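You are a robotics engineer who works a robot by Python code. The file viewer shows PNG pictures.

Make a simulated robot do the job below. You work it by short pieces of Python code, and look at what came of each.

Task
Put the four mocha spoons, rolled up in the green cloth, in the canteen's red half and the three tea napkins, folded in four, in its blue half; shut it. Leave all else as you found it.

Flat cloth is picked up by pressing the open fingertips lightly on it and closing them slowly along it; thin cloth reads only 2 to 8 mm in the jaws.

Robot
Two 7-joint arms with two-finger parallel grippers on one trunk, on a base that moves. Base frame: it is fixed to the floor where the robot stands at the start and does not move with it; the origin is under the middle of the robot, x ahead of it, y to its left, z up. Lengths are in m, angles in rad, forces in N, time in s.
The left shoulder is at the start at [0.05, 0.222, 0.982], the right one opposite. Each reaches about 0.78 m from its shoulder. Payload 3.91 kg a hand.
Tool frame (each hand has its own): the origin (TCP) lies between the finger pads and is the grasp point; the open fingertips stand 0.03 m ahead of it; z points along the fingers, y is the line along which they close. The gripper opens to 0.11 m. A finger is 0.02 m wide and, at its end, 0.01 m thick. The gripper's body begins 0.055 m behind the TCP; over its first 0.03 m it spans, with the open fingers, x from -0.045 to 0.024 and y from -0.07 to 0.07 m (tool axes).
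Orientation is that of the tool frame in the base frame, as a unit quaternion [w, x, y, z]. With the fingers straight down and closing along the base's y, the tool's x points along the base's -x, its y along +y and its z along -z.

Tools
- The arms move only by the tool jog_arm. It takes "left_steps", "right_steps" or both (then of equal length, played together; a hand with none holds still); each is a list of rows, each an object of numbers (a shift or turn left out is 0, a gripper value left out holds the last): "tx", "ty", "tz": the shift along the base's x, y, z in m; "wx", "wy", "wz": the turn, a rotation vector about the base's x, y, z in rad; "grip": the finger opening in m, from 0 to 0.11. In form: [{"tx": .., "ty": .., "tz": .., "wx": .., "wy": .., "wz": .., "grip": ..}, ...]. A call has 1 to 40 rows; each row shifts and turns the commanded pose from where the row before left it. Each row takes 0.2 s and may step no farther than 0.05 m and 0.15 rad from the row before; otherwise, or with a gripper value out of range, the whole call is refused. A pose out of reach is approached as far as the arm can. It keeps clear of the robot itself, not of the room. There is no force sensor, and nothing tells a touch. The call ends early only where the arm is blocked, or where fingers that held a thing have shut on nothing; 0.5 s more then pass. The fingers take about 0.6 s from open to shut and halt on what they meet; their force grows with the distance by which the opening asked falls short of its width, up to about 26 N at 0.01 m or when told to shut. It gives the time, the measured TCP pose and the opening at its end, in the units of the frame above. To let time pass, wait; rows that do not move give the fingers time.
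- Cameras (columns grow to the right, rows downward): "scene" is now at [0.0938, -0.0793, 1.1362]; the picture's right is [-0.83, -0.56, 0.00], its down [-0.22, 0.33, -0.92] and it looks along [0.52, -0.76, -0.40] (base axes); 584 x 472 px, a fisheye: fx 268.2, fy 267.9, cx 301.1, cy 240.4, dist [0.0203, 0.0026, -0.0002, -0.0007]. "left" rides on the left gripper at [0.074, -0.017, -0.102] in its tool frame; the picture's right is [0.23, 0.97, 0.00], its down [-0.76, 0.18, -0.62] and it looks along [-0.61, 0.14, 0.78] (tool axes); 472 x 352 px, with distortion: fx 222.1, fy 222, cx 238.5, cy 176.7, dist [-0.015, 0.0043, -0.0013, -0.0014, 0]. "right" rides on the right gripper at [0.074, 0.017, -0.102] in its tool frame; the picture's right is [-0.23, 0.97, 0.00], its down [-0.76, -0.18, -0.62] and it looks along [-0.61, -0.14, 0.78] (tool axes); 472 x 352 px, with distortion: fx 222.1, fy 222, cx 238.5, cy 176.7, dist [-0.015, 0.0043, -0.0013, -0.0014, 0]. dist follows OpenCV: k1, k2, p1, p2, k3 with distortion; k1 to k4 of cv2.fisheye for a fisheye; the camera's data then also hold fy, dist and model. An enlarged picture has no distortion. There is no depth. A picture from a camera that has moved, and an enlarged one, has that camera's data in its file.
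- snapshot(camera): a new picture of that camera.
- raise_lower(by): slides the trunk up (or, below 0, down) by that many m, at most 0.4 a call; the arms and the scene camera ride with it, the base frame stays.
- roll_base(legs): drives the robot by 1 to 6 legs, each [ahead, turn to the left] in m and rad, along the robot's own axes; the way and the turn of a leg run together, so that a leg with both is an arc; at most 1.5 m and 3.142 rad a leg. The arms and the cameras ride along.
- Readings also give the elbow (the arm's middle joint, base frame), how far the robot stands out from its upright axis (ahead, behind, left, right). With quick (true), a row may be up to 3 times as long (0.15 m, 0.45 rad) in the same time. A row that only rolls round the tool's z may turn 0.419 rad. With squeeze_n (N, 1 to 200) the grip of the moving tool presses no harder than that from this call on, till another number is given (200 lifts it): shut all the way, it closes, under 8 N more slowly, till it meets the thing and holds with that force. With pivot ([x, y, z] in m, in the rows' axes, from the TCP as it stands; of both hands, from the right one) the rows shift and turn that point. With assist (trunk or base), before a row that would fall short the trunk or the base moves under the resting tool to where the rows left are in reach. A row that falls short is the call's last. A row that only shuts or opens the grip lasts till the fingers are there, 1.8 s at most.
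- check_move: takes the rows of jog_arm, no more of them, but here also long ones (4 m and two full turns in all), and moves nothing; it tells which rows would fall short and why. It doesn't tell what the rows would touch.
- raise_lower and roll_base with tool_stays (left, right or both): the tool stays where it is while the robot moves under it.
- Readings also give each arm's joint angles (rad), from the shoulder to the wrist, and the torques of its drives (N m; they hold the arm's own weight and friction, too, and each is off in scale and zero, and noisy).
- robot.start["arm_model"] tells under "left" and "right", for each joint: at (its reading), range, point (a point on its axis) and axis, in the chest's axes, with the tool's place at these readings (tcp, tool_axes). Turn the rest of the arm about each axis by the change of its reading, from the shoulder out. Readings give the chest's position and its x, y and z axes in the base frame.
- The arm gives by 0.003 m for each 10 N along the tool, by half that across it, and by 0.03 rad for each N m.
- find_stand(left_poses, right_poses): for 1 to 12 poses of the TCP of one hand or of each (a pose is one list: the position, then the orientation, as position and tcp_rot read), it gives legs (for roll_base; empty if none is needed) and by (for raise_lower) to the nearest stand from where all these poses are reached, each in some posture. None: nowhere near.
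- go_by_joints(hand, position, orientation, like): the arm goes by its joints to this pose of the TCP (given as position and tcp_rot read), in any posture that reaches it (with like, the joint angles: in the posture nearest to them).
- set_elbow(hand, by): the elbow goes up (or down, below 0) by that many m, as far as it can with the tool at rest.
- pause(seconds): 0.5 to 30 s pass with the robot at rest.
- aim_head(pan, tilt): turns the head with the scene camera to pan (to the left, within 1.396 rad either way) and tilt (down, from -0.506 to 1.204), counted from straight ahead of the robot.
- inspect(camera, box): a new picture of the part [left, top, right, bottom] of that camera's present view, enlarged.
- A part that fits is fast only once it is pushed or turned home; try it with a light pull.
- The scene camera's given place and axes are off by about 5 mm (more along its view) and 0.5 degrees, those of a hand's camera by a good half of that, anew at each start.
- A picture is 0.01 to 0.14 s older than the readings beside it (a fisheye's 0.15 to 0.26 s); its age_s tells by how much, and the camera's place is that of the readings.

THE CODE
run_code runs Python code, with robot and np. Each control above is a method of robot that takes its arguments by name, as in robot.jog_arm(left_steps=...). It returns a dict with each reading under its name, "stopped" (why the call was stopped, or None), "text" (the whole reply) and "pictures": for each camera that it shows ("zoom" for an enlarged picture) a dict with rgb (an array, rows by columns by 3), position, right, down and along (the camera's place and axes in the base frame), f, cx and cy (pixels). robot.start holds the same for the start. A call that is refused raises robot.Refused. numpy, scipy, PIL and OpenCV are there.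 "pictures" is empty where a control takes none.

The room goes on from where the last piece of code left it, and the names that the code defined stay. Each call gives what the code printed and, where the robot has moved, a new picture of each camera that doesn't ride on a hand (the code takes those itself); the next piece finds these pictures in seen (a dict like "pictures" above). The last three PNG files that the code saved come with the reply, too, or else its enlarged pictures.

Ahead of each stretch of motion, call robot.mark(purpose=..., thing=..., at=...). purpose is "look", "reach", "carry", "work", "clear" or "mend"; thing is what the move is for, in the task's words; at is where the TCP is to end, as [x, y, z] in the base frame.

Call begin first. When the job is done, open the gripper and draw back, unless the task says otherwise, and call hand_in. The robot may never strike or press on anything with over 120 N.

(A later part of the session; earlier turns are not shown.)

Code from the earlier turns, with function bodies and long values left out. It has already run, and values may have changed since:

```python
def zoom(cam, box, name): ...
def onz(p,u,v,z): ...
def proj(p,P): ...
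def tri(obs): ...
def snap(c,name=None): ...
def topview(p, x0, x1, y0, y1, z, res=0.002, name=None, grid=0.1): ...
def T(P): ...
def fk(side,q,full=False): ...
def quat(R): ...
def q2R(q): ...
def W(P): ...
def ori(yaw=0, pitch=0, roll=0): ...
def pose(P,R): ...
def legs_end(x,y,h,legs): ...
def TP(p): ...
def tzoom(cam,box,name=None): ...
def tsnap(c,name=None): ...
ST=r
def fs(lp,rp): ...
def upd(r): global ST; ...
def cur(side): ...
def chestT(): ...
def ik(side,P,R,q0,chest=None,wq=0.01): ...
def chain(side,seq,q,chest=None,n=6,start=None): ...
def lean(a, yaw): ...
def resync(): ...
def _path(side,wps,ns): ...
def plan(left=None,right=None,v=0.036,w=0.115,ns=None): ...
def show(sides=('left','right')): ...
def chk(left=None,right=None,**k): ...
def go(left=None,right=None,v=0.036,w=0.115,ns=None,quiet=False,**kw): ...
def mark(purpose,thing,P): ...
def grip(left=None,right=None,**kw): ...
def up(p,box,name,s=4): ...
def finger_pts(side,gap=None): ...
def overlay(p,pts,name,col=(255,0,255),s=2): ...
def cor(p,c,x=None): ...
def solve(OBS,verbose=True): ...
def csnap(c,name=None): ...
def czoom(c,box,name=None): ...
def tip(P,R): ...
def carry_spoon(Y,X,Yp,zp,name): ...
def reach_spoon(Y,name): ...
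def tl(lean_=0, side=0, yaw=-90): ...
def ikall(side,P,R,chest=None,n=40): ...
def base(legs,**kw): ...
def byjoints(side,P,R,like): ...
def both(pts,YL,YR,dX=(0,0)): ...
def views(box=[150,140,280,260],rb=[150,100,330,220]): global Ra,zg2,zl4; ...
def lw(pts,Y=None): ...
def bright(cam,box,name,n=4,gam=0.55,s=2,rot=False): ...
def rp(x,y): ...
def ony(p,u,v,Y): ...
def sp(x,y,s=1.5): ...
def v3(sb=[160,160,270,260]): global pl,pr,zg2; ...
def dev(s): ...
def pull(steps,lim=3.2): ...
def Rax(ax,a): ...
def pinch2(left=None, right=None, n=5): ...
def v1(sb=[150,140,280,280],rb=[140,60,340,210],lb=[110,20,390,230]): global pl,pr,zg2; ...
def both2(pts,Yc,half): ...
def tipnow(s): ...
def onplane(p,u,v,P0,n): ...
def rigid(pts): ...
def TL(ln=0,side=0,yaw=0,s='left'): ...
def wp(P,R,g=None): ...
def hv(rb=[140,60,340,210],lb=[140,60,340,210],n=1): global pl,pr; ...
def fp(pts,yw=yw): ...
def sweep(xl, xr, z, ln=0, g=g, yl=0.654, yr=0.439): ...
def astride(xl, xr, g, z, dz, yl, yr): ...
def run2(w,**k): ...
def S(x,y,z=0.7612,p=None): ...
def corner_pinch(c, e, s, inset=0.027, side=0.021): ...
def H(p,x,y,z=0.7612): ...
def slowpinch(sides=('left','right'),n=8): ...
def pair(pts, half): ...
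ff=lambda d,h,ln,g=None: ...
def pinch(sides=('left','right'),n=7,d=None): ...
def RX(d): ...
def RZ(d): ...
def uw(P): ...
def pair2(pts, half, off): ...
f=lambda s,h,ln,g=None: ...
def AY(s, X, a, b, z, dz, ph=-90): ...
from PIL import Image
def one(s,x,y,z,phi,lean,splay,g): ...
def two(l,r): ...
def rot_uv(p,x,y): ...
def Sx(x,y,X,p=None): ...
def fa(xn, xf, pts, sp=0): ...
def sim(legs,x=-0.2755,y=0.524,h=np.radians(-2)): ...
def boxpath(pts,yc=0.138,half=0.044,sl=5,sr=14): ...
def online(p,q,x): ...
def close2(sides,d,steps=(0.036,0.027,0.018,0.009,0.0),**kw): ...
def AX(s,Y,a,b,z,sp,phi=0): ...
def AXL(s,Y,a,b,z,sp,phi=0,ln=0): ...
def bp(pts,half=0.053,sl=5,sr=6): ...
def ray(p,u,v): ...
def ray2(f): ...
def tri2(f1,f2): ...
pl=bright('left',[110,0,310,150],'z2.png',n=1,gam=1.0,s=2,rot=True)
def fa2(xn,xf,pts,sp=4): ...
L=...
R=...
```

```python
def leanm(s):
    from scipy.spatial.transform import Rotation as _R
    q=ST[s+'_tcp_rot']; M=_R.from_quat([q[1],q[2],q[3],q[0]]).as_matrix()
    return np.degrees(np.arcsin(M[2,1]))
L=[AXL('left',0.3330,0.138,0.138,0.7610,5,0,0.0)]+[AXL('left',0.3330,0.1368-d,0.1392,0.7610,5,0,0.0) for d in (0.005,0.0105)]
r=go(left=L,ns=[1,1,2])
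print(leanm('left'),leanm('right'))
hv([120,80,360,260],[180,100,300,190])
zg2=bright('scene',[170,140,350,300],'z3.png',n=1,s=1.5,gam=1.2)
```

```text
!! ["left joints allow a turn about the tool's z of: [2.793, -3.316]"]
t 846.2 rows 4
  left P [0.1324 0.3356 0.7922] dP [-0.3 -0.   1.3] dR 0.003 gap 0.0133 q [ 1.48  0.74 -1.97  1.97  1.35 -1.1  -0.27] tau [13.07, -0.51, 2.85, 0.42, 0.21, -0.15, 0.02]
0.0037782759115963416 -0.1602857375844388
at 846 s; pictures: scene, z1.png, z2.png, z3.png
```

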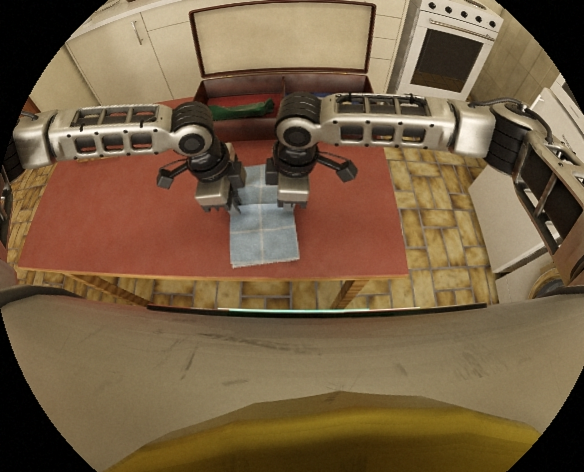

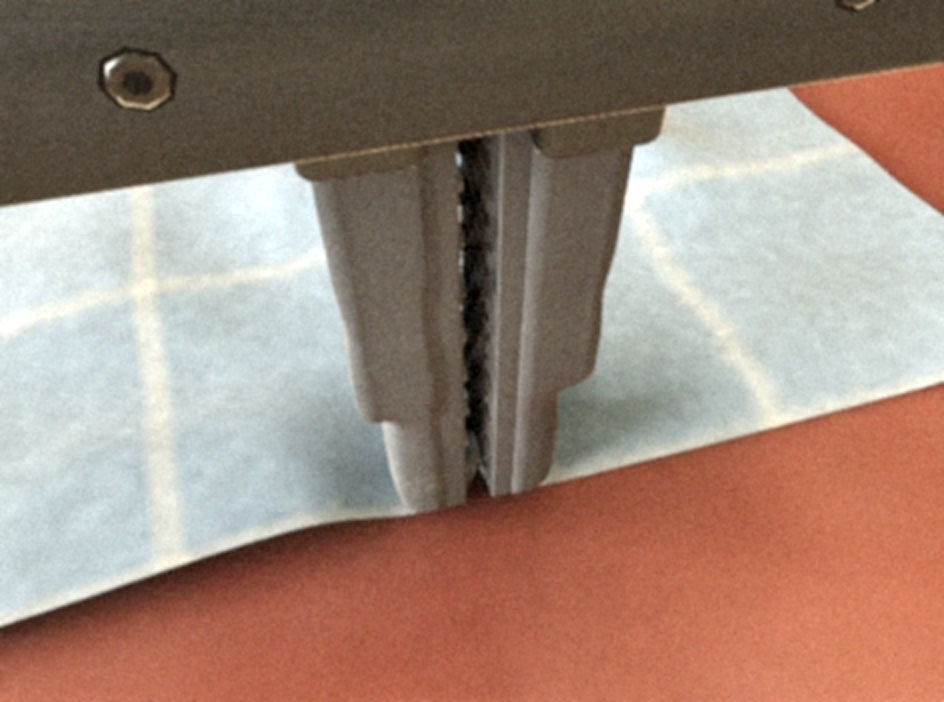

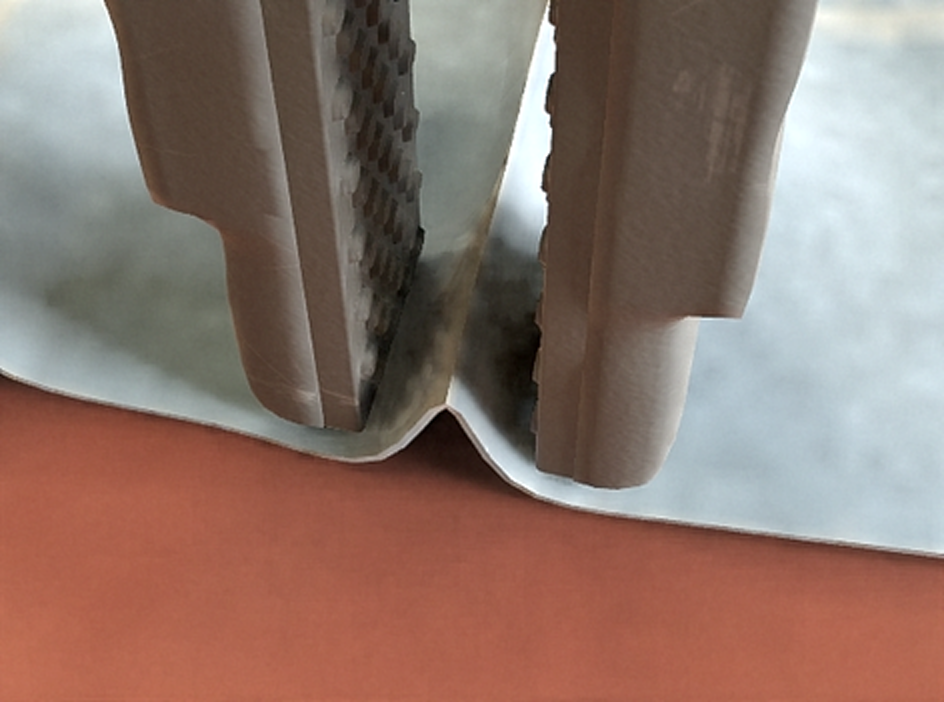

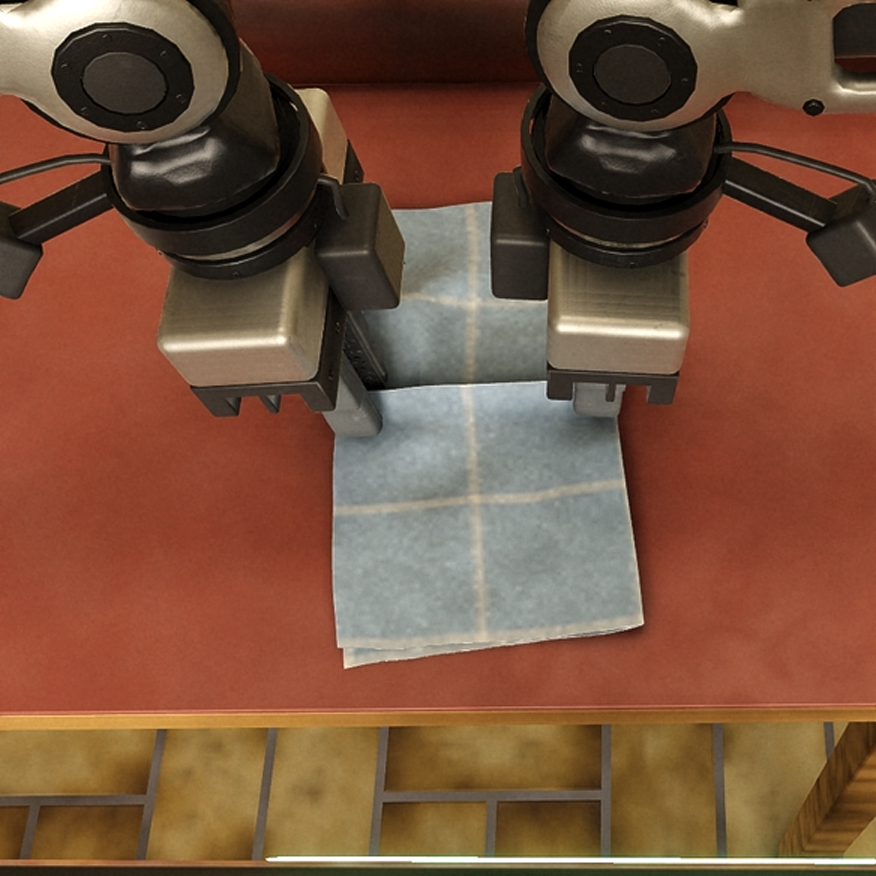

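```python
print('crest',H(pl,447,406,0.770),H(pl,480,270,0.772),'hem',H(pl,200,420,0.7625),H(pl,750,530,0.7625))
L=[AXL('left',0.3330,0.1263,0.1392,0.771,5,0,0.0),AXL('left',0.3318,0.1150,0.1520,0.772,5,0,-0.8)]
r=go(left=L,ns=[1,2])
hv([120,80,360,260],[60,60,420,330])
zg2=bright('scene',[170,140,350,300],'z3.png',n=1,s=1.5,gam=1.2)
```

```text
crest [0.1334 0.3425 0.77  ] [0.1337 0.3302 0.772 ] hem [0.1542 0.3439 0.7625] [0.1084 0.3432 0.7625]
  !! ["left joints allow a turn about the tool's z of: [2.618, -3.316]"]
t 846.9 rows 3
  left P [0.1327 0.3353 0.8015] dP [-1.2  0.8 -0.4] dR 0.005 gap 0.0367 q [ 1.5   0.74 -1.95  1.98  1.38 -1.12 -0.28] tau [16.63, -0.14, 3.99, 0.09, 0.14, -0.12, 0.01]
at 847 s; pictures: scene, z1.png, z2.png, z3.png
```

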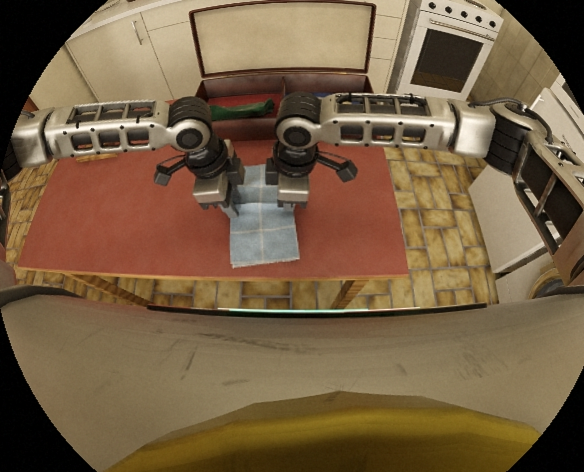

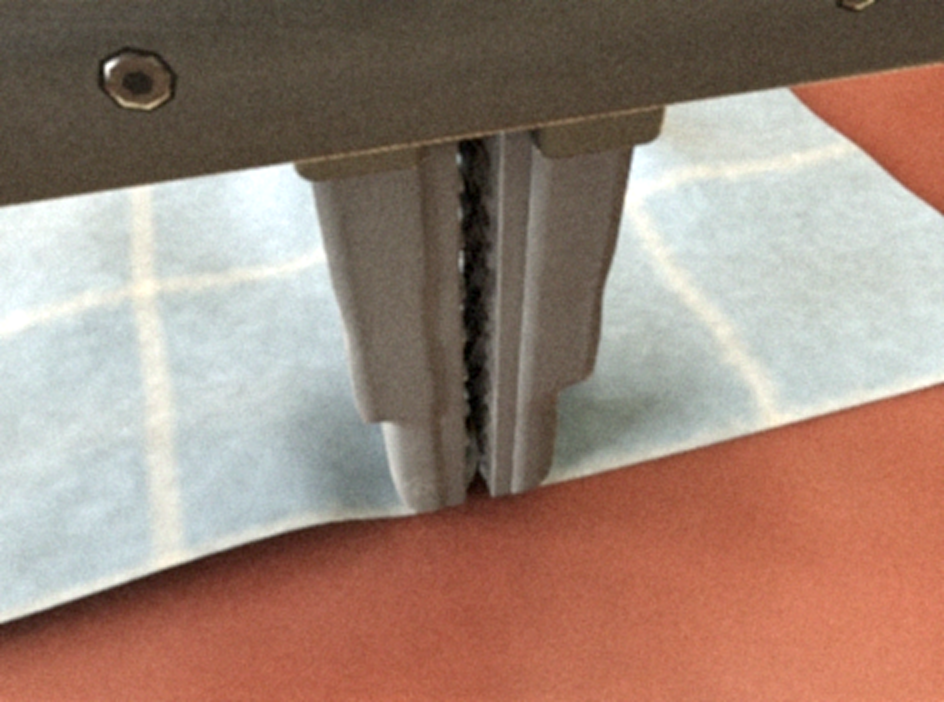

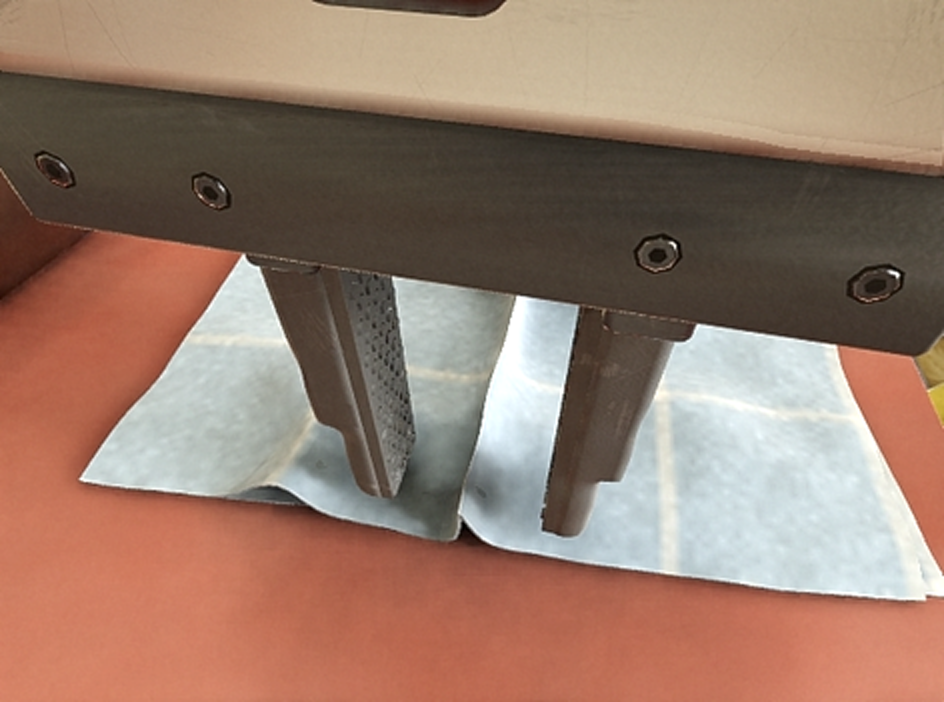

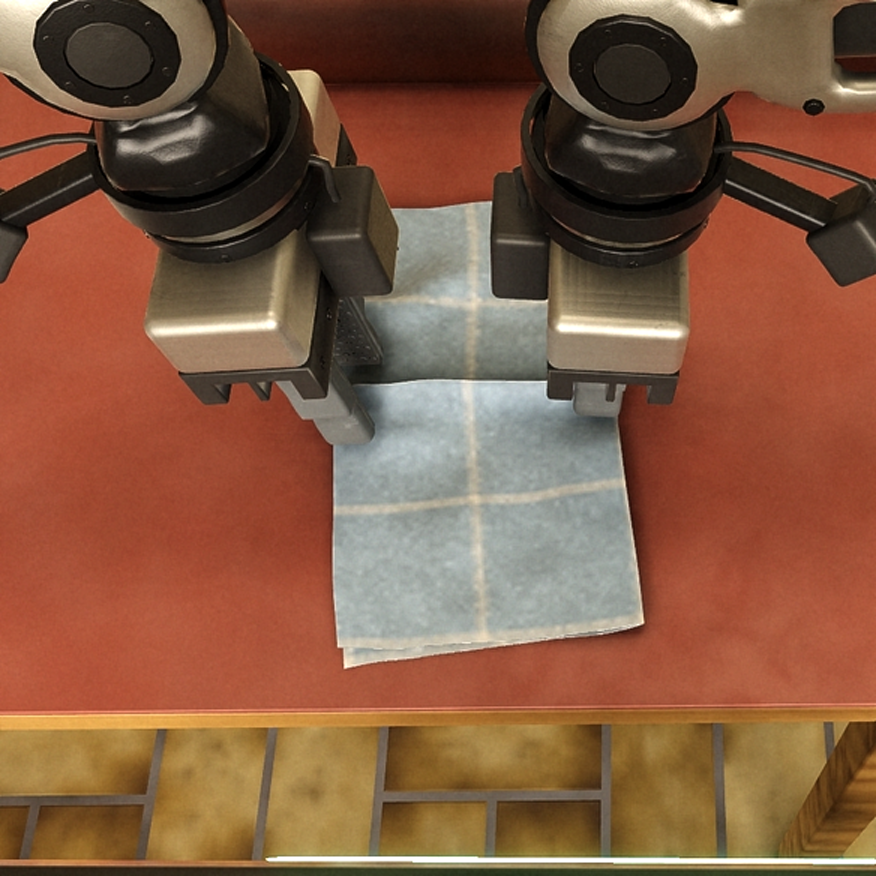

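```python
def boost(fn,g=1.4,gm=0.7):
    a=np.asarray(Image.open(fn).convert('RGB')).astype(float)/255
    Image.fromarray((np.clip(a*g,0,1)**gm*255).astype('uint8')).save(fn)
hv([120,80,360,260],[200,100,340,205]); boost('z2.png',1.15,0.7)
import shutil; shutil.copy('z2.png','z1b.png'); pl_w=pl
hv([120,80,360,260],[205,105,275,157.5]); boost('z2.png',1.3,0.6)
Image.open('z1b.png').save('z1.png'); Image.open('z2.png').save('z2.png')
```

```text
at 847 s; pictures: z1b.png, z1.png, z2.png
```

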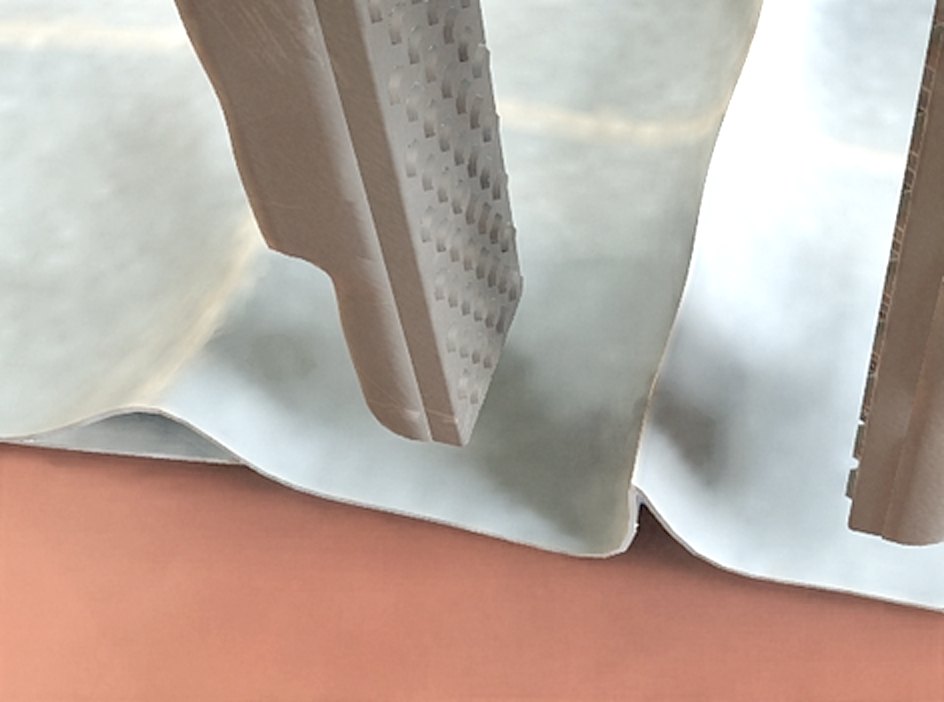

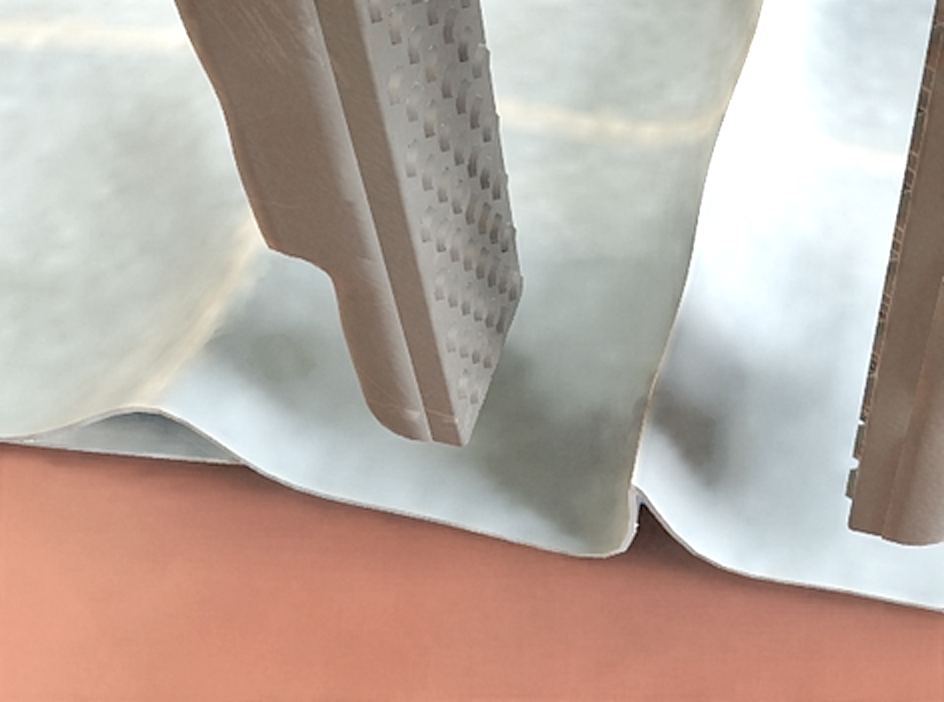

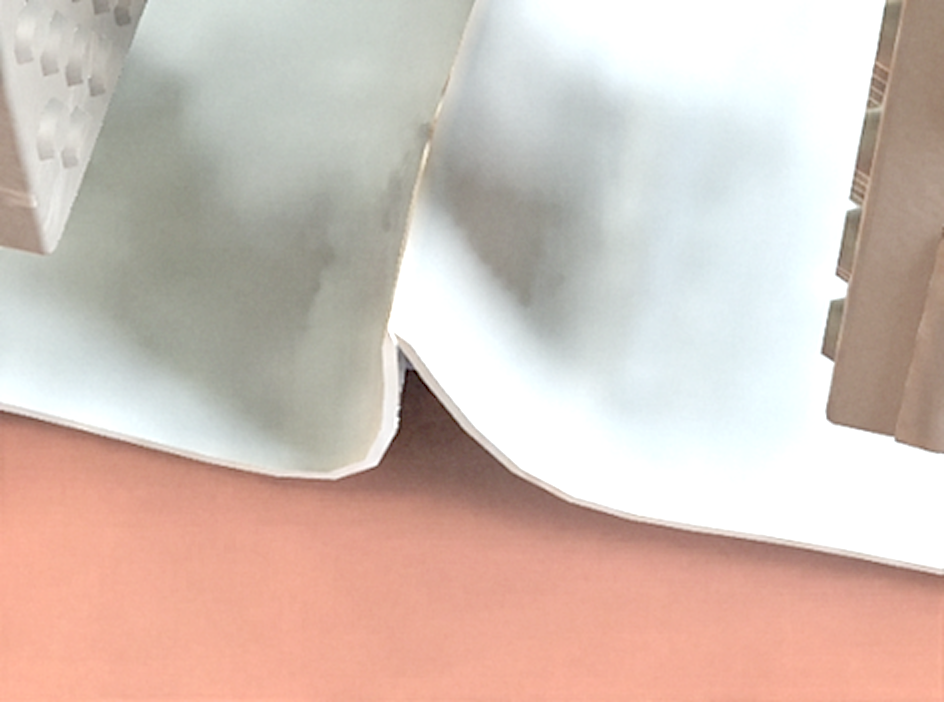

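```python
for z in (0.770,0.773): print('crest',H(pl,395,338,z),H(pl,440,100,z+0.001))
print('feet',H(pl,300,476,0.7625),H(pl,600,510,0.7625),'hem',H(pl,20,412,0.7625),H(pl,900,563,0.7625))
print('far line',H(pl_w,135,408,0.768),'lower hem',H(pl_w,60,447,0.7612),H(pl_w,230,462,0.7612))
print('near line',S(335,511,0.7625),S(476,499,0.7625),S(624,484,0.768), 'corners',S(338,647,0.7625),S(344,667,0.761))
print(leanm('left'))
```

```text
crest [0.1352 0.3408 0.77  ] [0.1363 0.3273 0.771 ]
crest [0.1348 0.3427 0.773 ] [0.1359 0.3295 0.774 ]
feet [0.1389 0.345  0.7625] [0.1242 0.3433 0.7625] hem [0.1534 0.345  0.7625] [0.1095 0.3425 0.7625]
far line [0.1872 0.3431 0.768 ] lower hem [0.1962 0.3456 0.7612] [0.1783 0.3429 0.7612]
near line [0.0776 0.3394 0.7625] [0.0831 0.2789 0.7625] [0.0873 0.2146 0.768 ] corners [0.0156 0.3316 0.7625] [0.0075 0.3286 0.761 ]
-0.5796727913011857
at 847 s; pictures: none, as the robot has not moved
```

```python
Yl=0.3310
L=[AXL('left',Yl,0.1185,0.1495,z,5,0,-0.8) for z in (0.766,0.7602,0.7602)]+[AXL('left',Yl,0.1185,0.1495-d,0.7602,5,0,-0.8) for d in (0.004,0.008,0.012,0.016)]
r=chk(left=L); print(r['text'][:150])
r=go(left=L,ns=[1,2,1,1,1,1,1])
hv([120,80,360,260],[170,100,310,205]); boost('z2.png',1.1,0.8)
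zg2=bright('scene',[170,140,350,300],'z3.png',n=1,s=1.5,gam=1.2)
```

```text
7 rows: every row is in reach
every row is in reach
  !! ["left joints allow a turn about the tool's z of: [2.793, -3.316]"]
t 848.9 rows 8
  left P [0.1268 0.3336 0.7923] dP [0.4 0.  2.2] dR 0.005 gap 0.0136 q [ 1.48  0.74 -1.96  1.98  1.35 -1.11 -0.26] tau [12.34, -0.1, 2.48, 1.12, 0.22, -0.1, 0.15]
at 849 s; pictures: scene, z1.png, z2.png, z3.png
```

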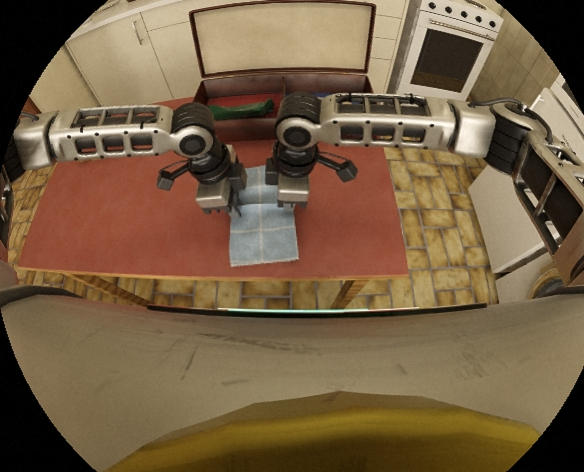

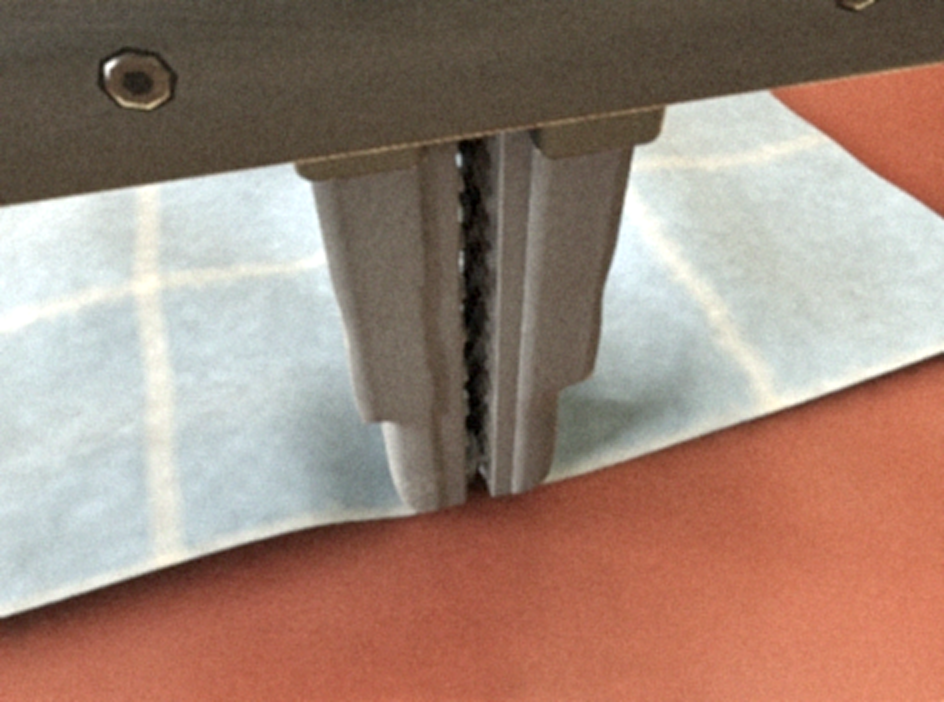

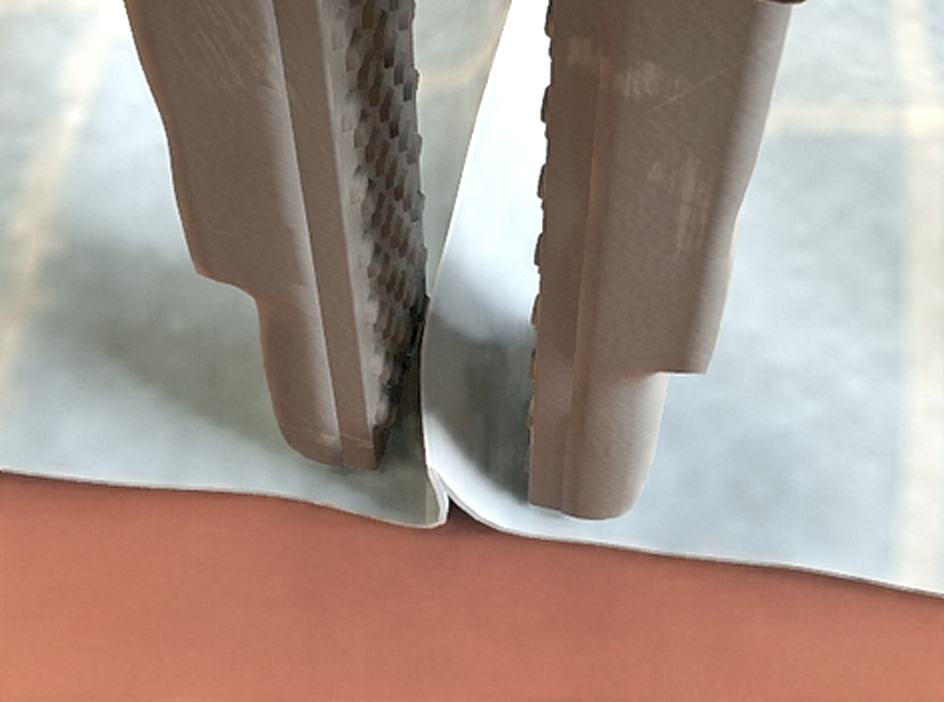

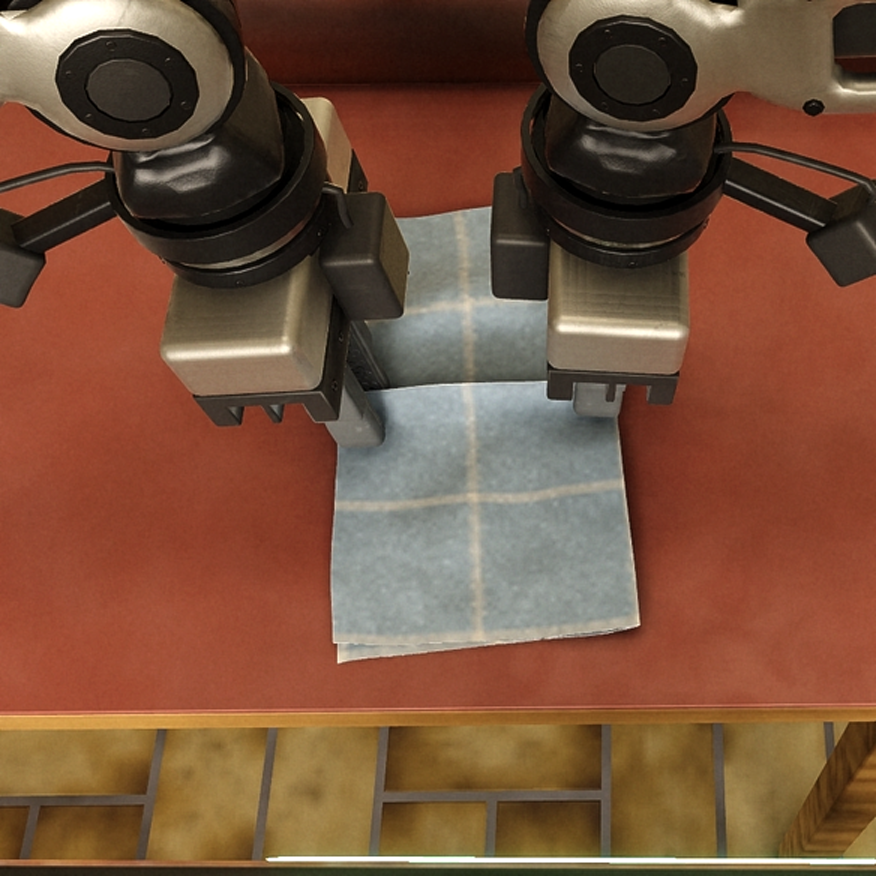

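```python
hv([120,80,360,260],[200,60,440,240]); boost('z2.png',1.05,0.9); shutil.copy('z2.png','z3.png')
hv([120,80,360,260],[215,115,275,160]); boost('z2.png',1.2,0.6)
Image.open('z3.png').save('z3.png'); Image.open('z2.png').save('z2.png')
```

```text
at 849 s; pictures: z1.png, z3.png, z2.png
```

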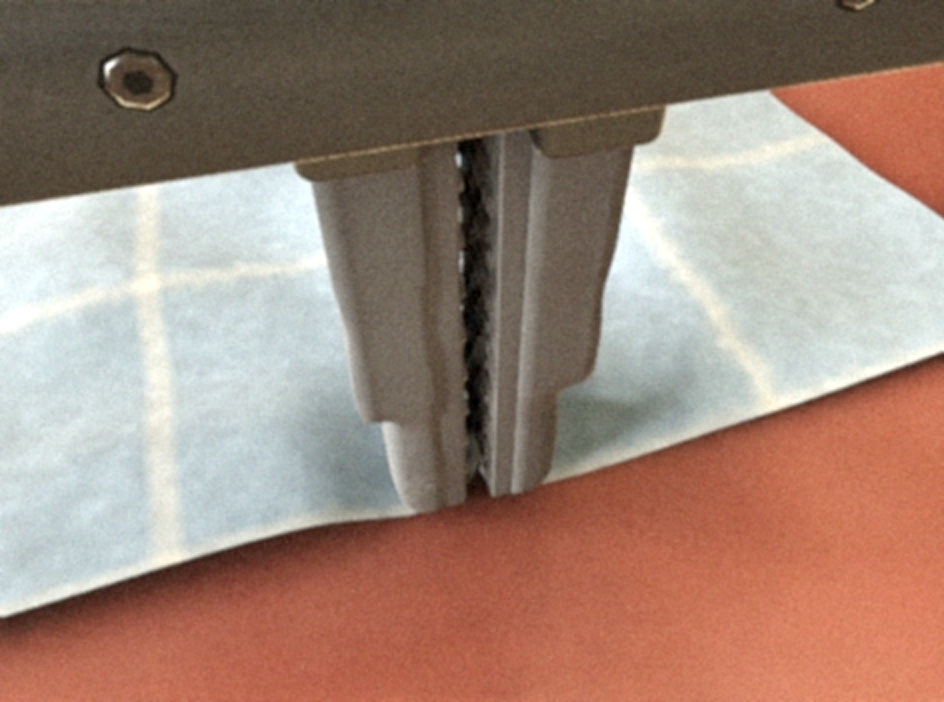

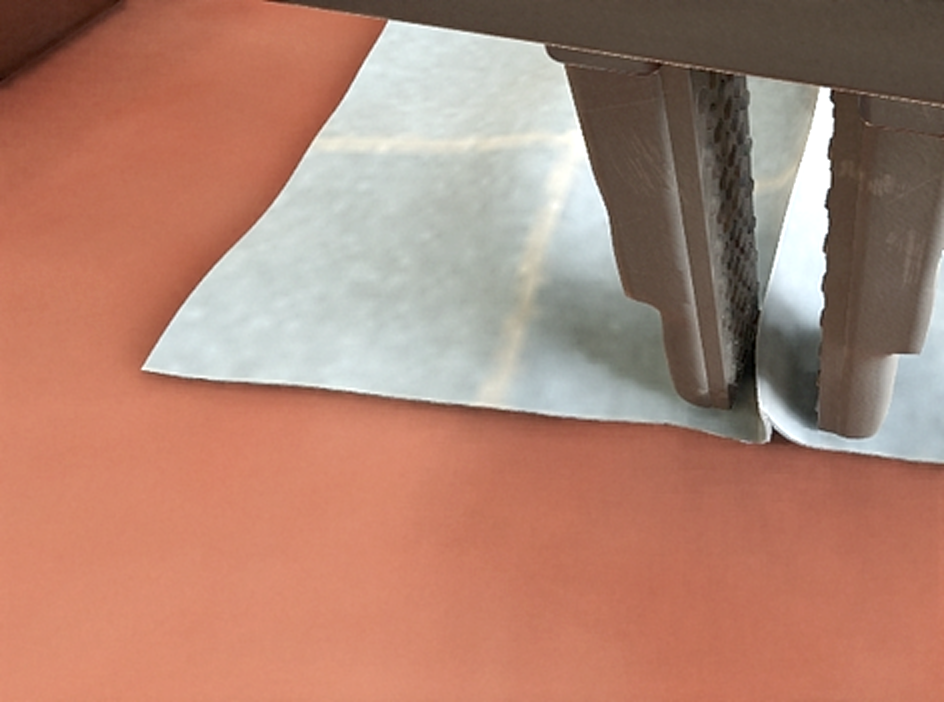

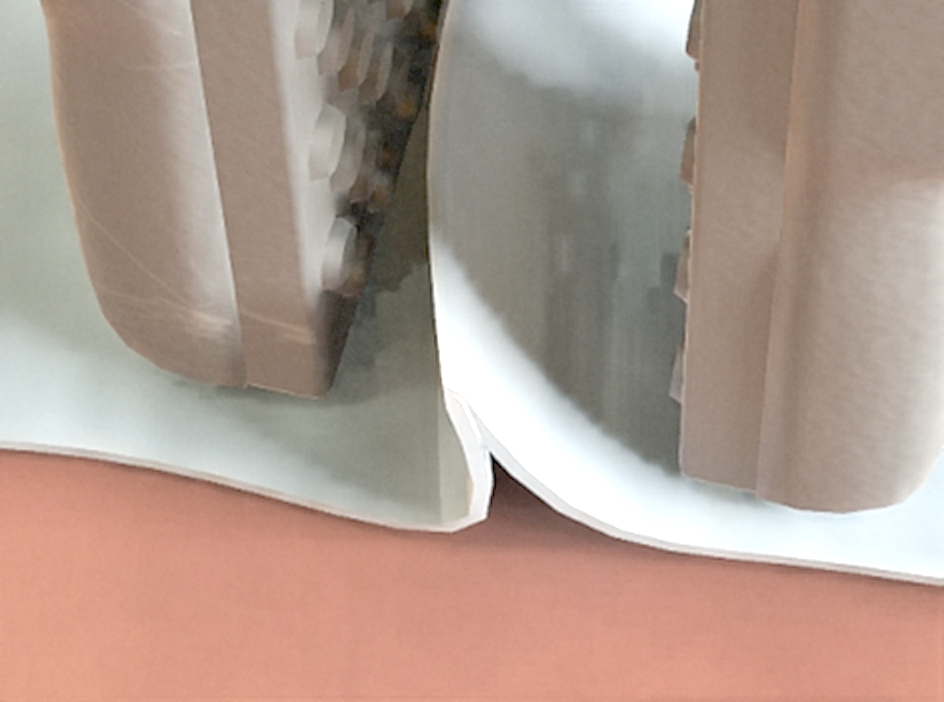

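```python
r=close2(['left'],{'left':np.array([-0.005,0,0])},steps=(0.010,0.005,0.0))
hv([120,80,360,260],[170,100,310,205]); boost('z2.png',1.1,0.8)
zg2=bright('scene',[170,140,350,300],'z3.png',n=1,s=1.5,gam=1.2)
```

```text
!! ["left joints allow a turn about the tool's z of: [2.793, -3.316]"]
t 850.0 rows 3
  left P [0.1217 0.3338 0.7922] dP [0.2 0.2 2.1] dR 0.006 gap 0.0021 q [ 1.48  0.74 -1.96  2.    1.34 -1.11 -0.25] tau [12.53, 0.76, 2.41, 0.73, 0.33, -0.44, 0.02]
at 850 s; pictures: scene, z1.png, z2.png, z3.png
```

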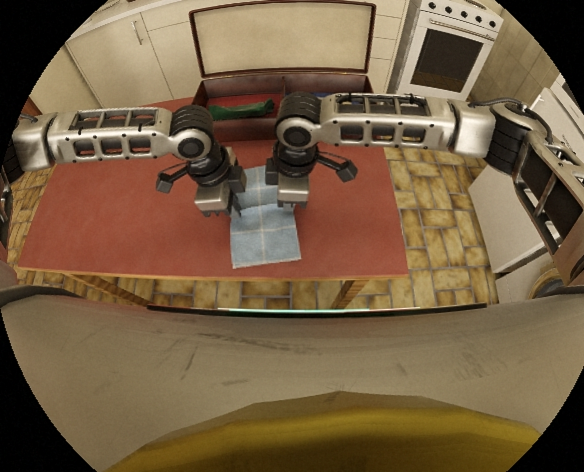

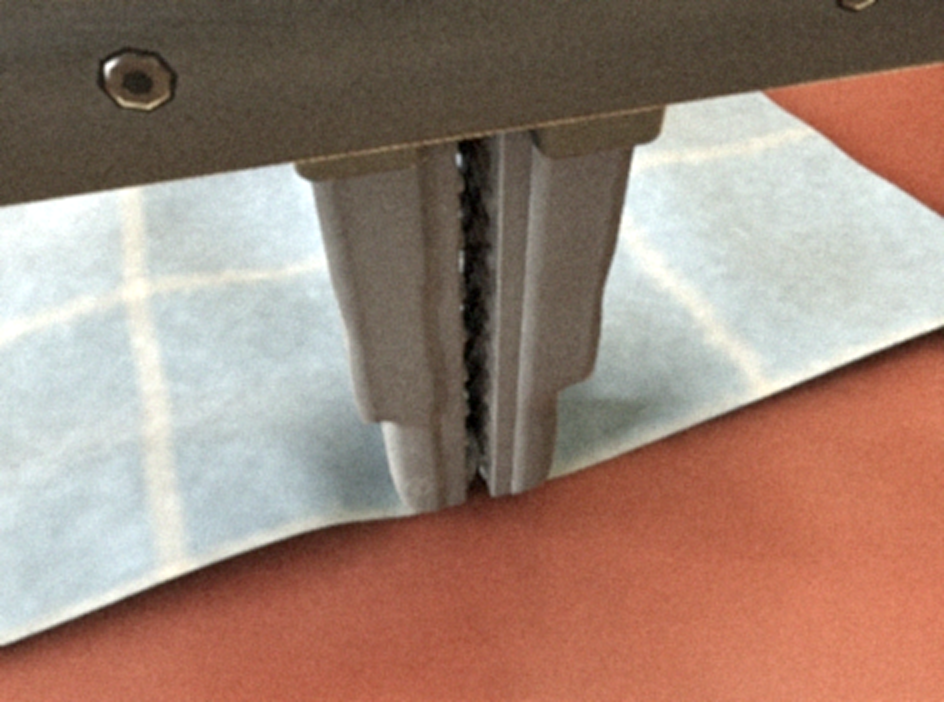

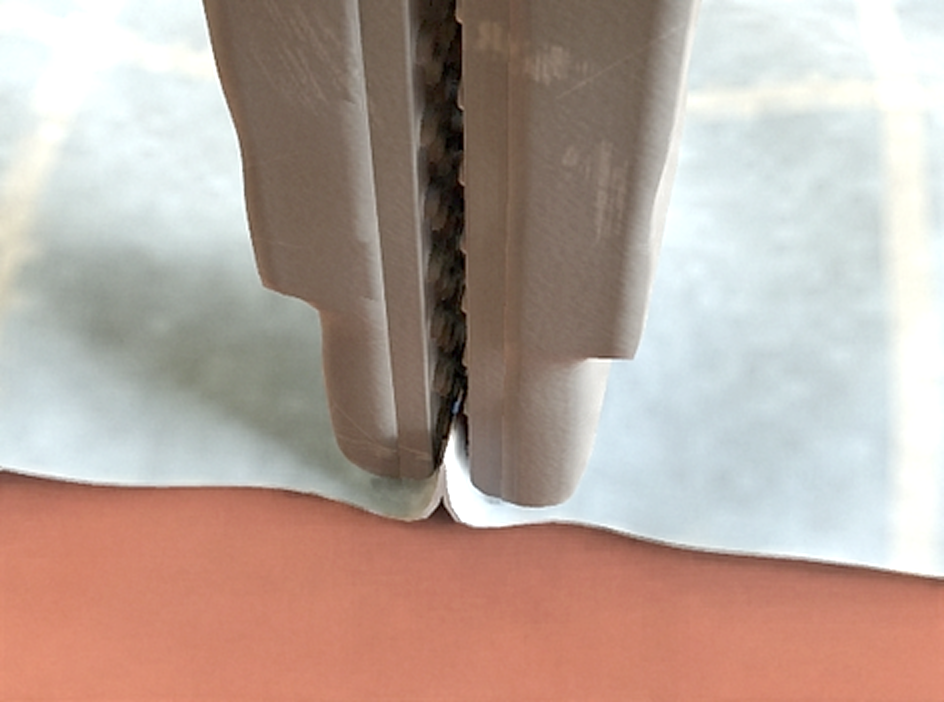

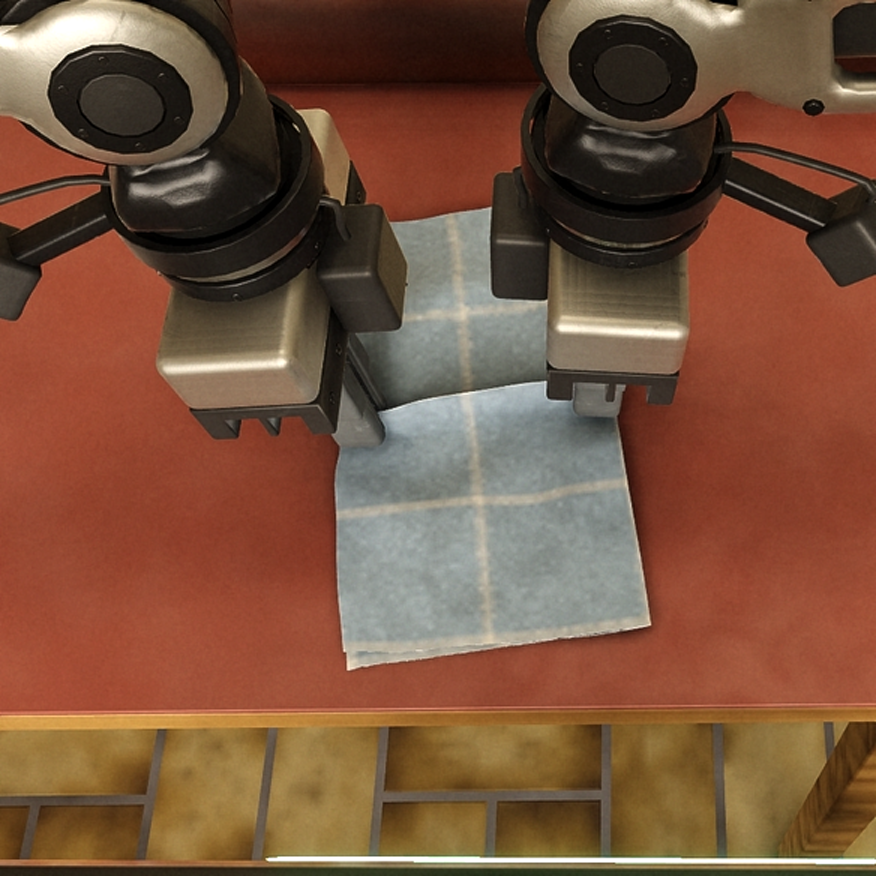

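```python
mark('carry','blue tea napkin',(0.132,0.28,0.822))
L=[one('left',0.1225,0.3312,0.771,0,0,5,0.0),one('left',0.129,0.3315,0.789,0,0,5,0.0)]
R=[one('right',0.1375,0.2262,0.772,0,0,6,0.0),one('right',0.133,0.2262,0.791,0,0,6,0.0)]
r=go(left=L,right=R,ns=[1,2])
hv([120,80,360,260],[140,80,340,230]); boost('z2.png',1.1,0.8)
zg2=bright('scene',[170,140,350,300],'z3.png',n=1,s=1.5,gam=1.2)
```

```text
!! ["left joints allow a turn about the tool's z of: [2.793, -3.316]", "right joints allow a turn about the tool's z of: [3.491, -2.967]"]
t 851.1 rows 3
  left P [0.1282 0.3348 0.8185] dP [-0.8  0.6 -0.4] dR 0.008 gap 0.0021 q [ 1.52  0.76 -1.92  2.02  1.39 -1.15 -0.27] tau [15.74, 0.05, 3.76, 0.37, 0.06, -0.03, 0.06]
  right P [0.1326 0.2236 0.8203] dP [-0.4  0.6 -0.5] dR 0.004 gap 0.0028 q [ 1.3   0.24 -1.65  1.72  1.3  -1.37 -0.09] tau [11.4, -0.54, 6.24, 1.98, -0.08, 0.07, 0.04]
at 851 s; pictures: scene, z1.png, z2.png, z3.png
```

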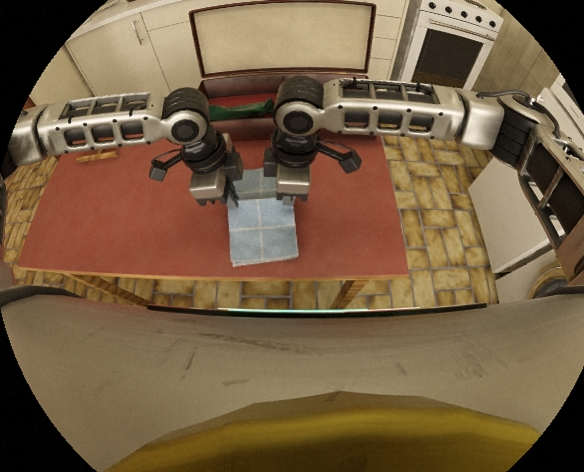

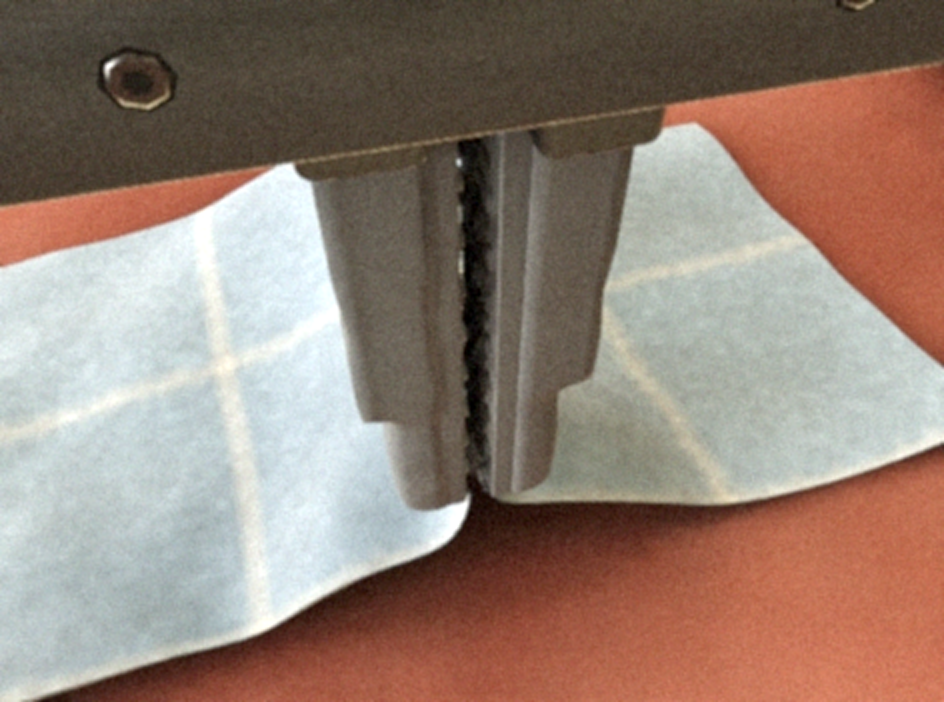

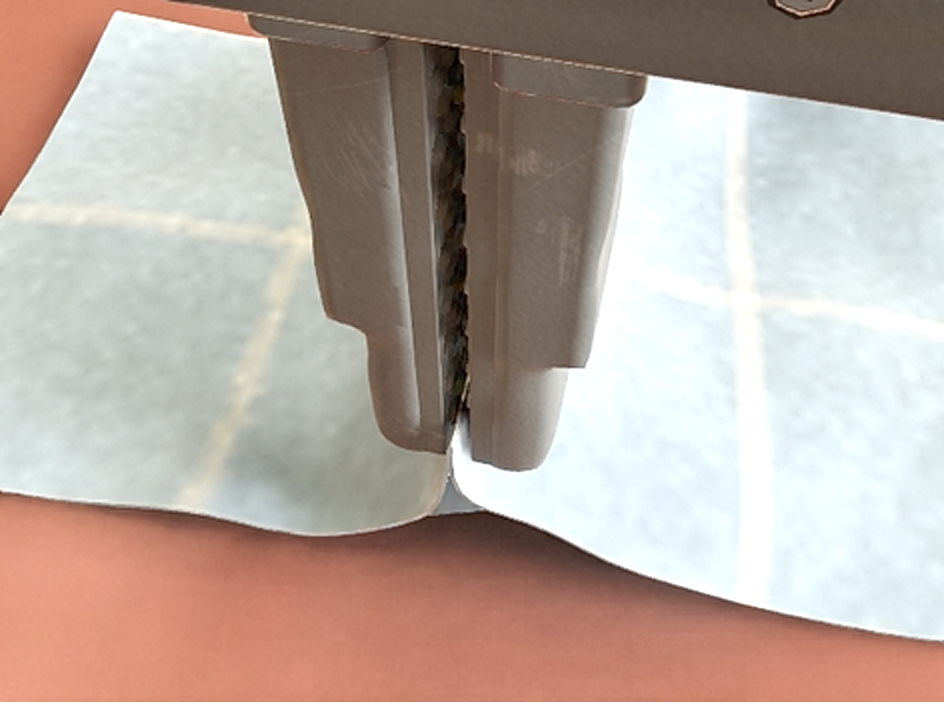

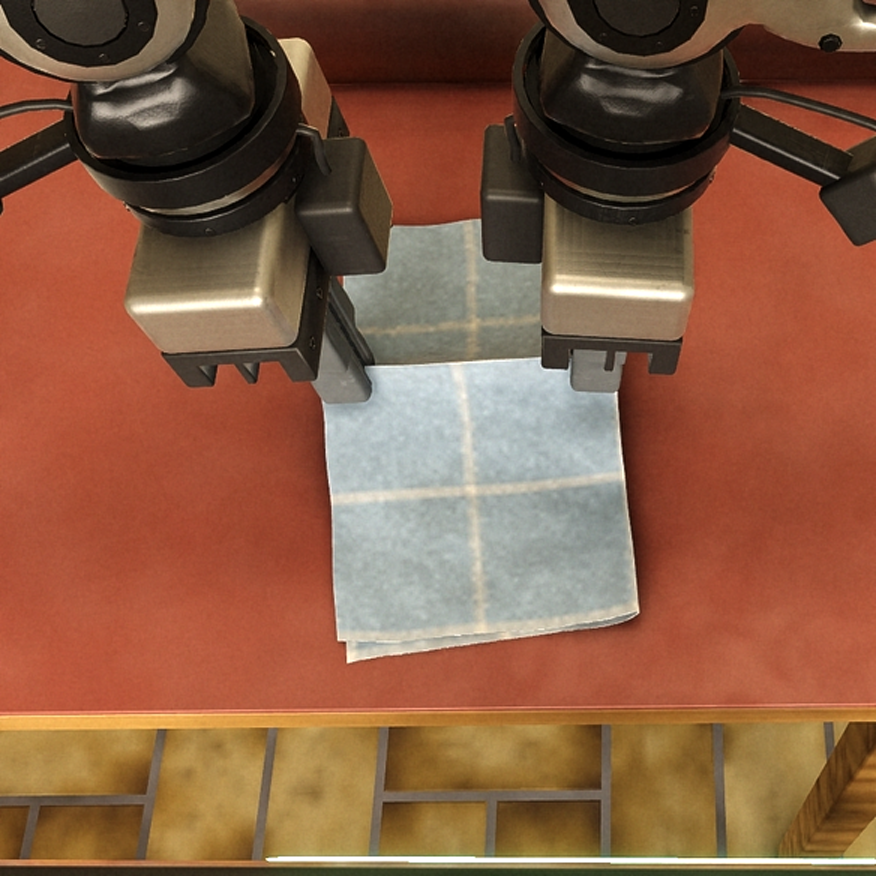

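```python
hv([200,110,280,170],[205,100,285,160]); boost('z2.png',1.1,0.7); boost('z1.png',1.2,0.7)
shutil.copy('z2.png','z3.png'); pl_z=pl
hv([200,110,280,170],[60,40,440,325])
Image.open('z3.png').save('z3.png')
```

```text
at 851 s; pictures: z1.png, z2.png, z3.png
```

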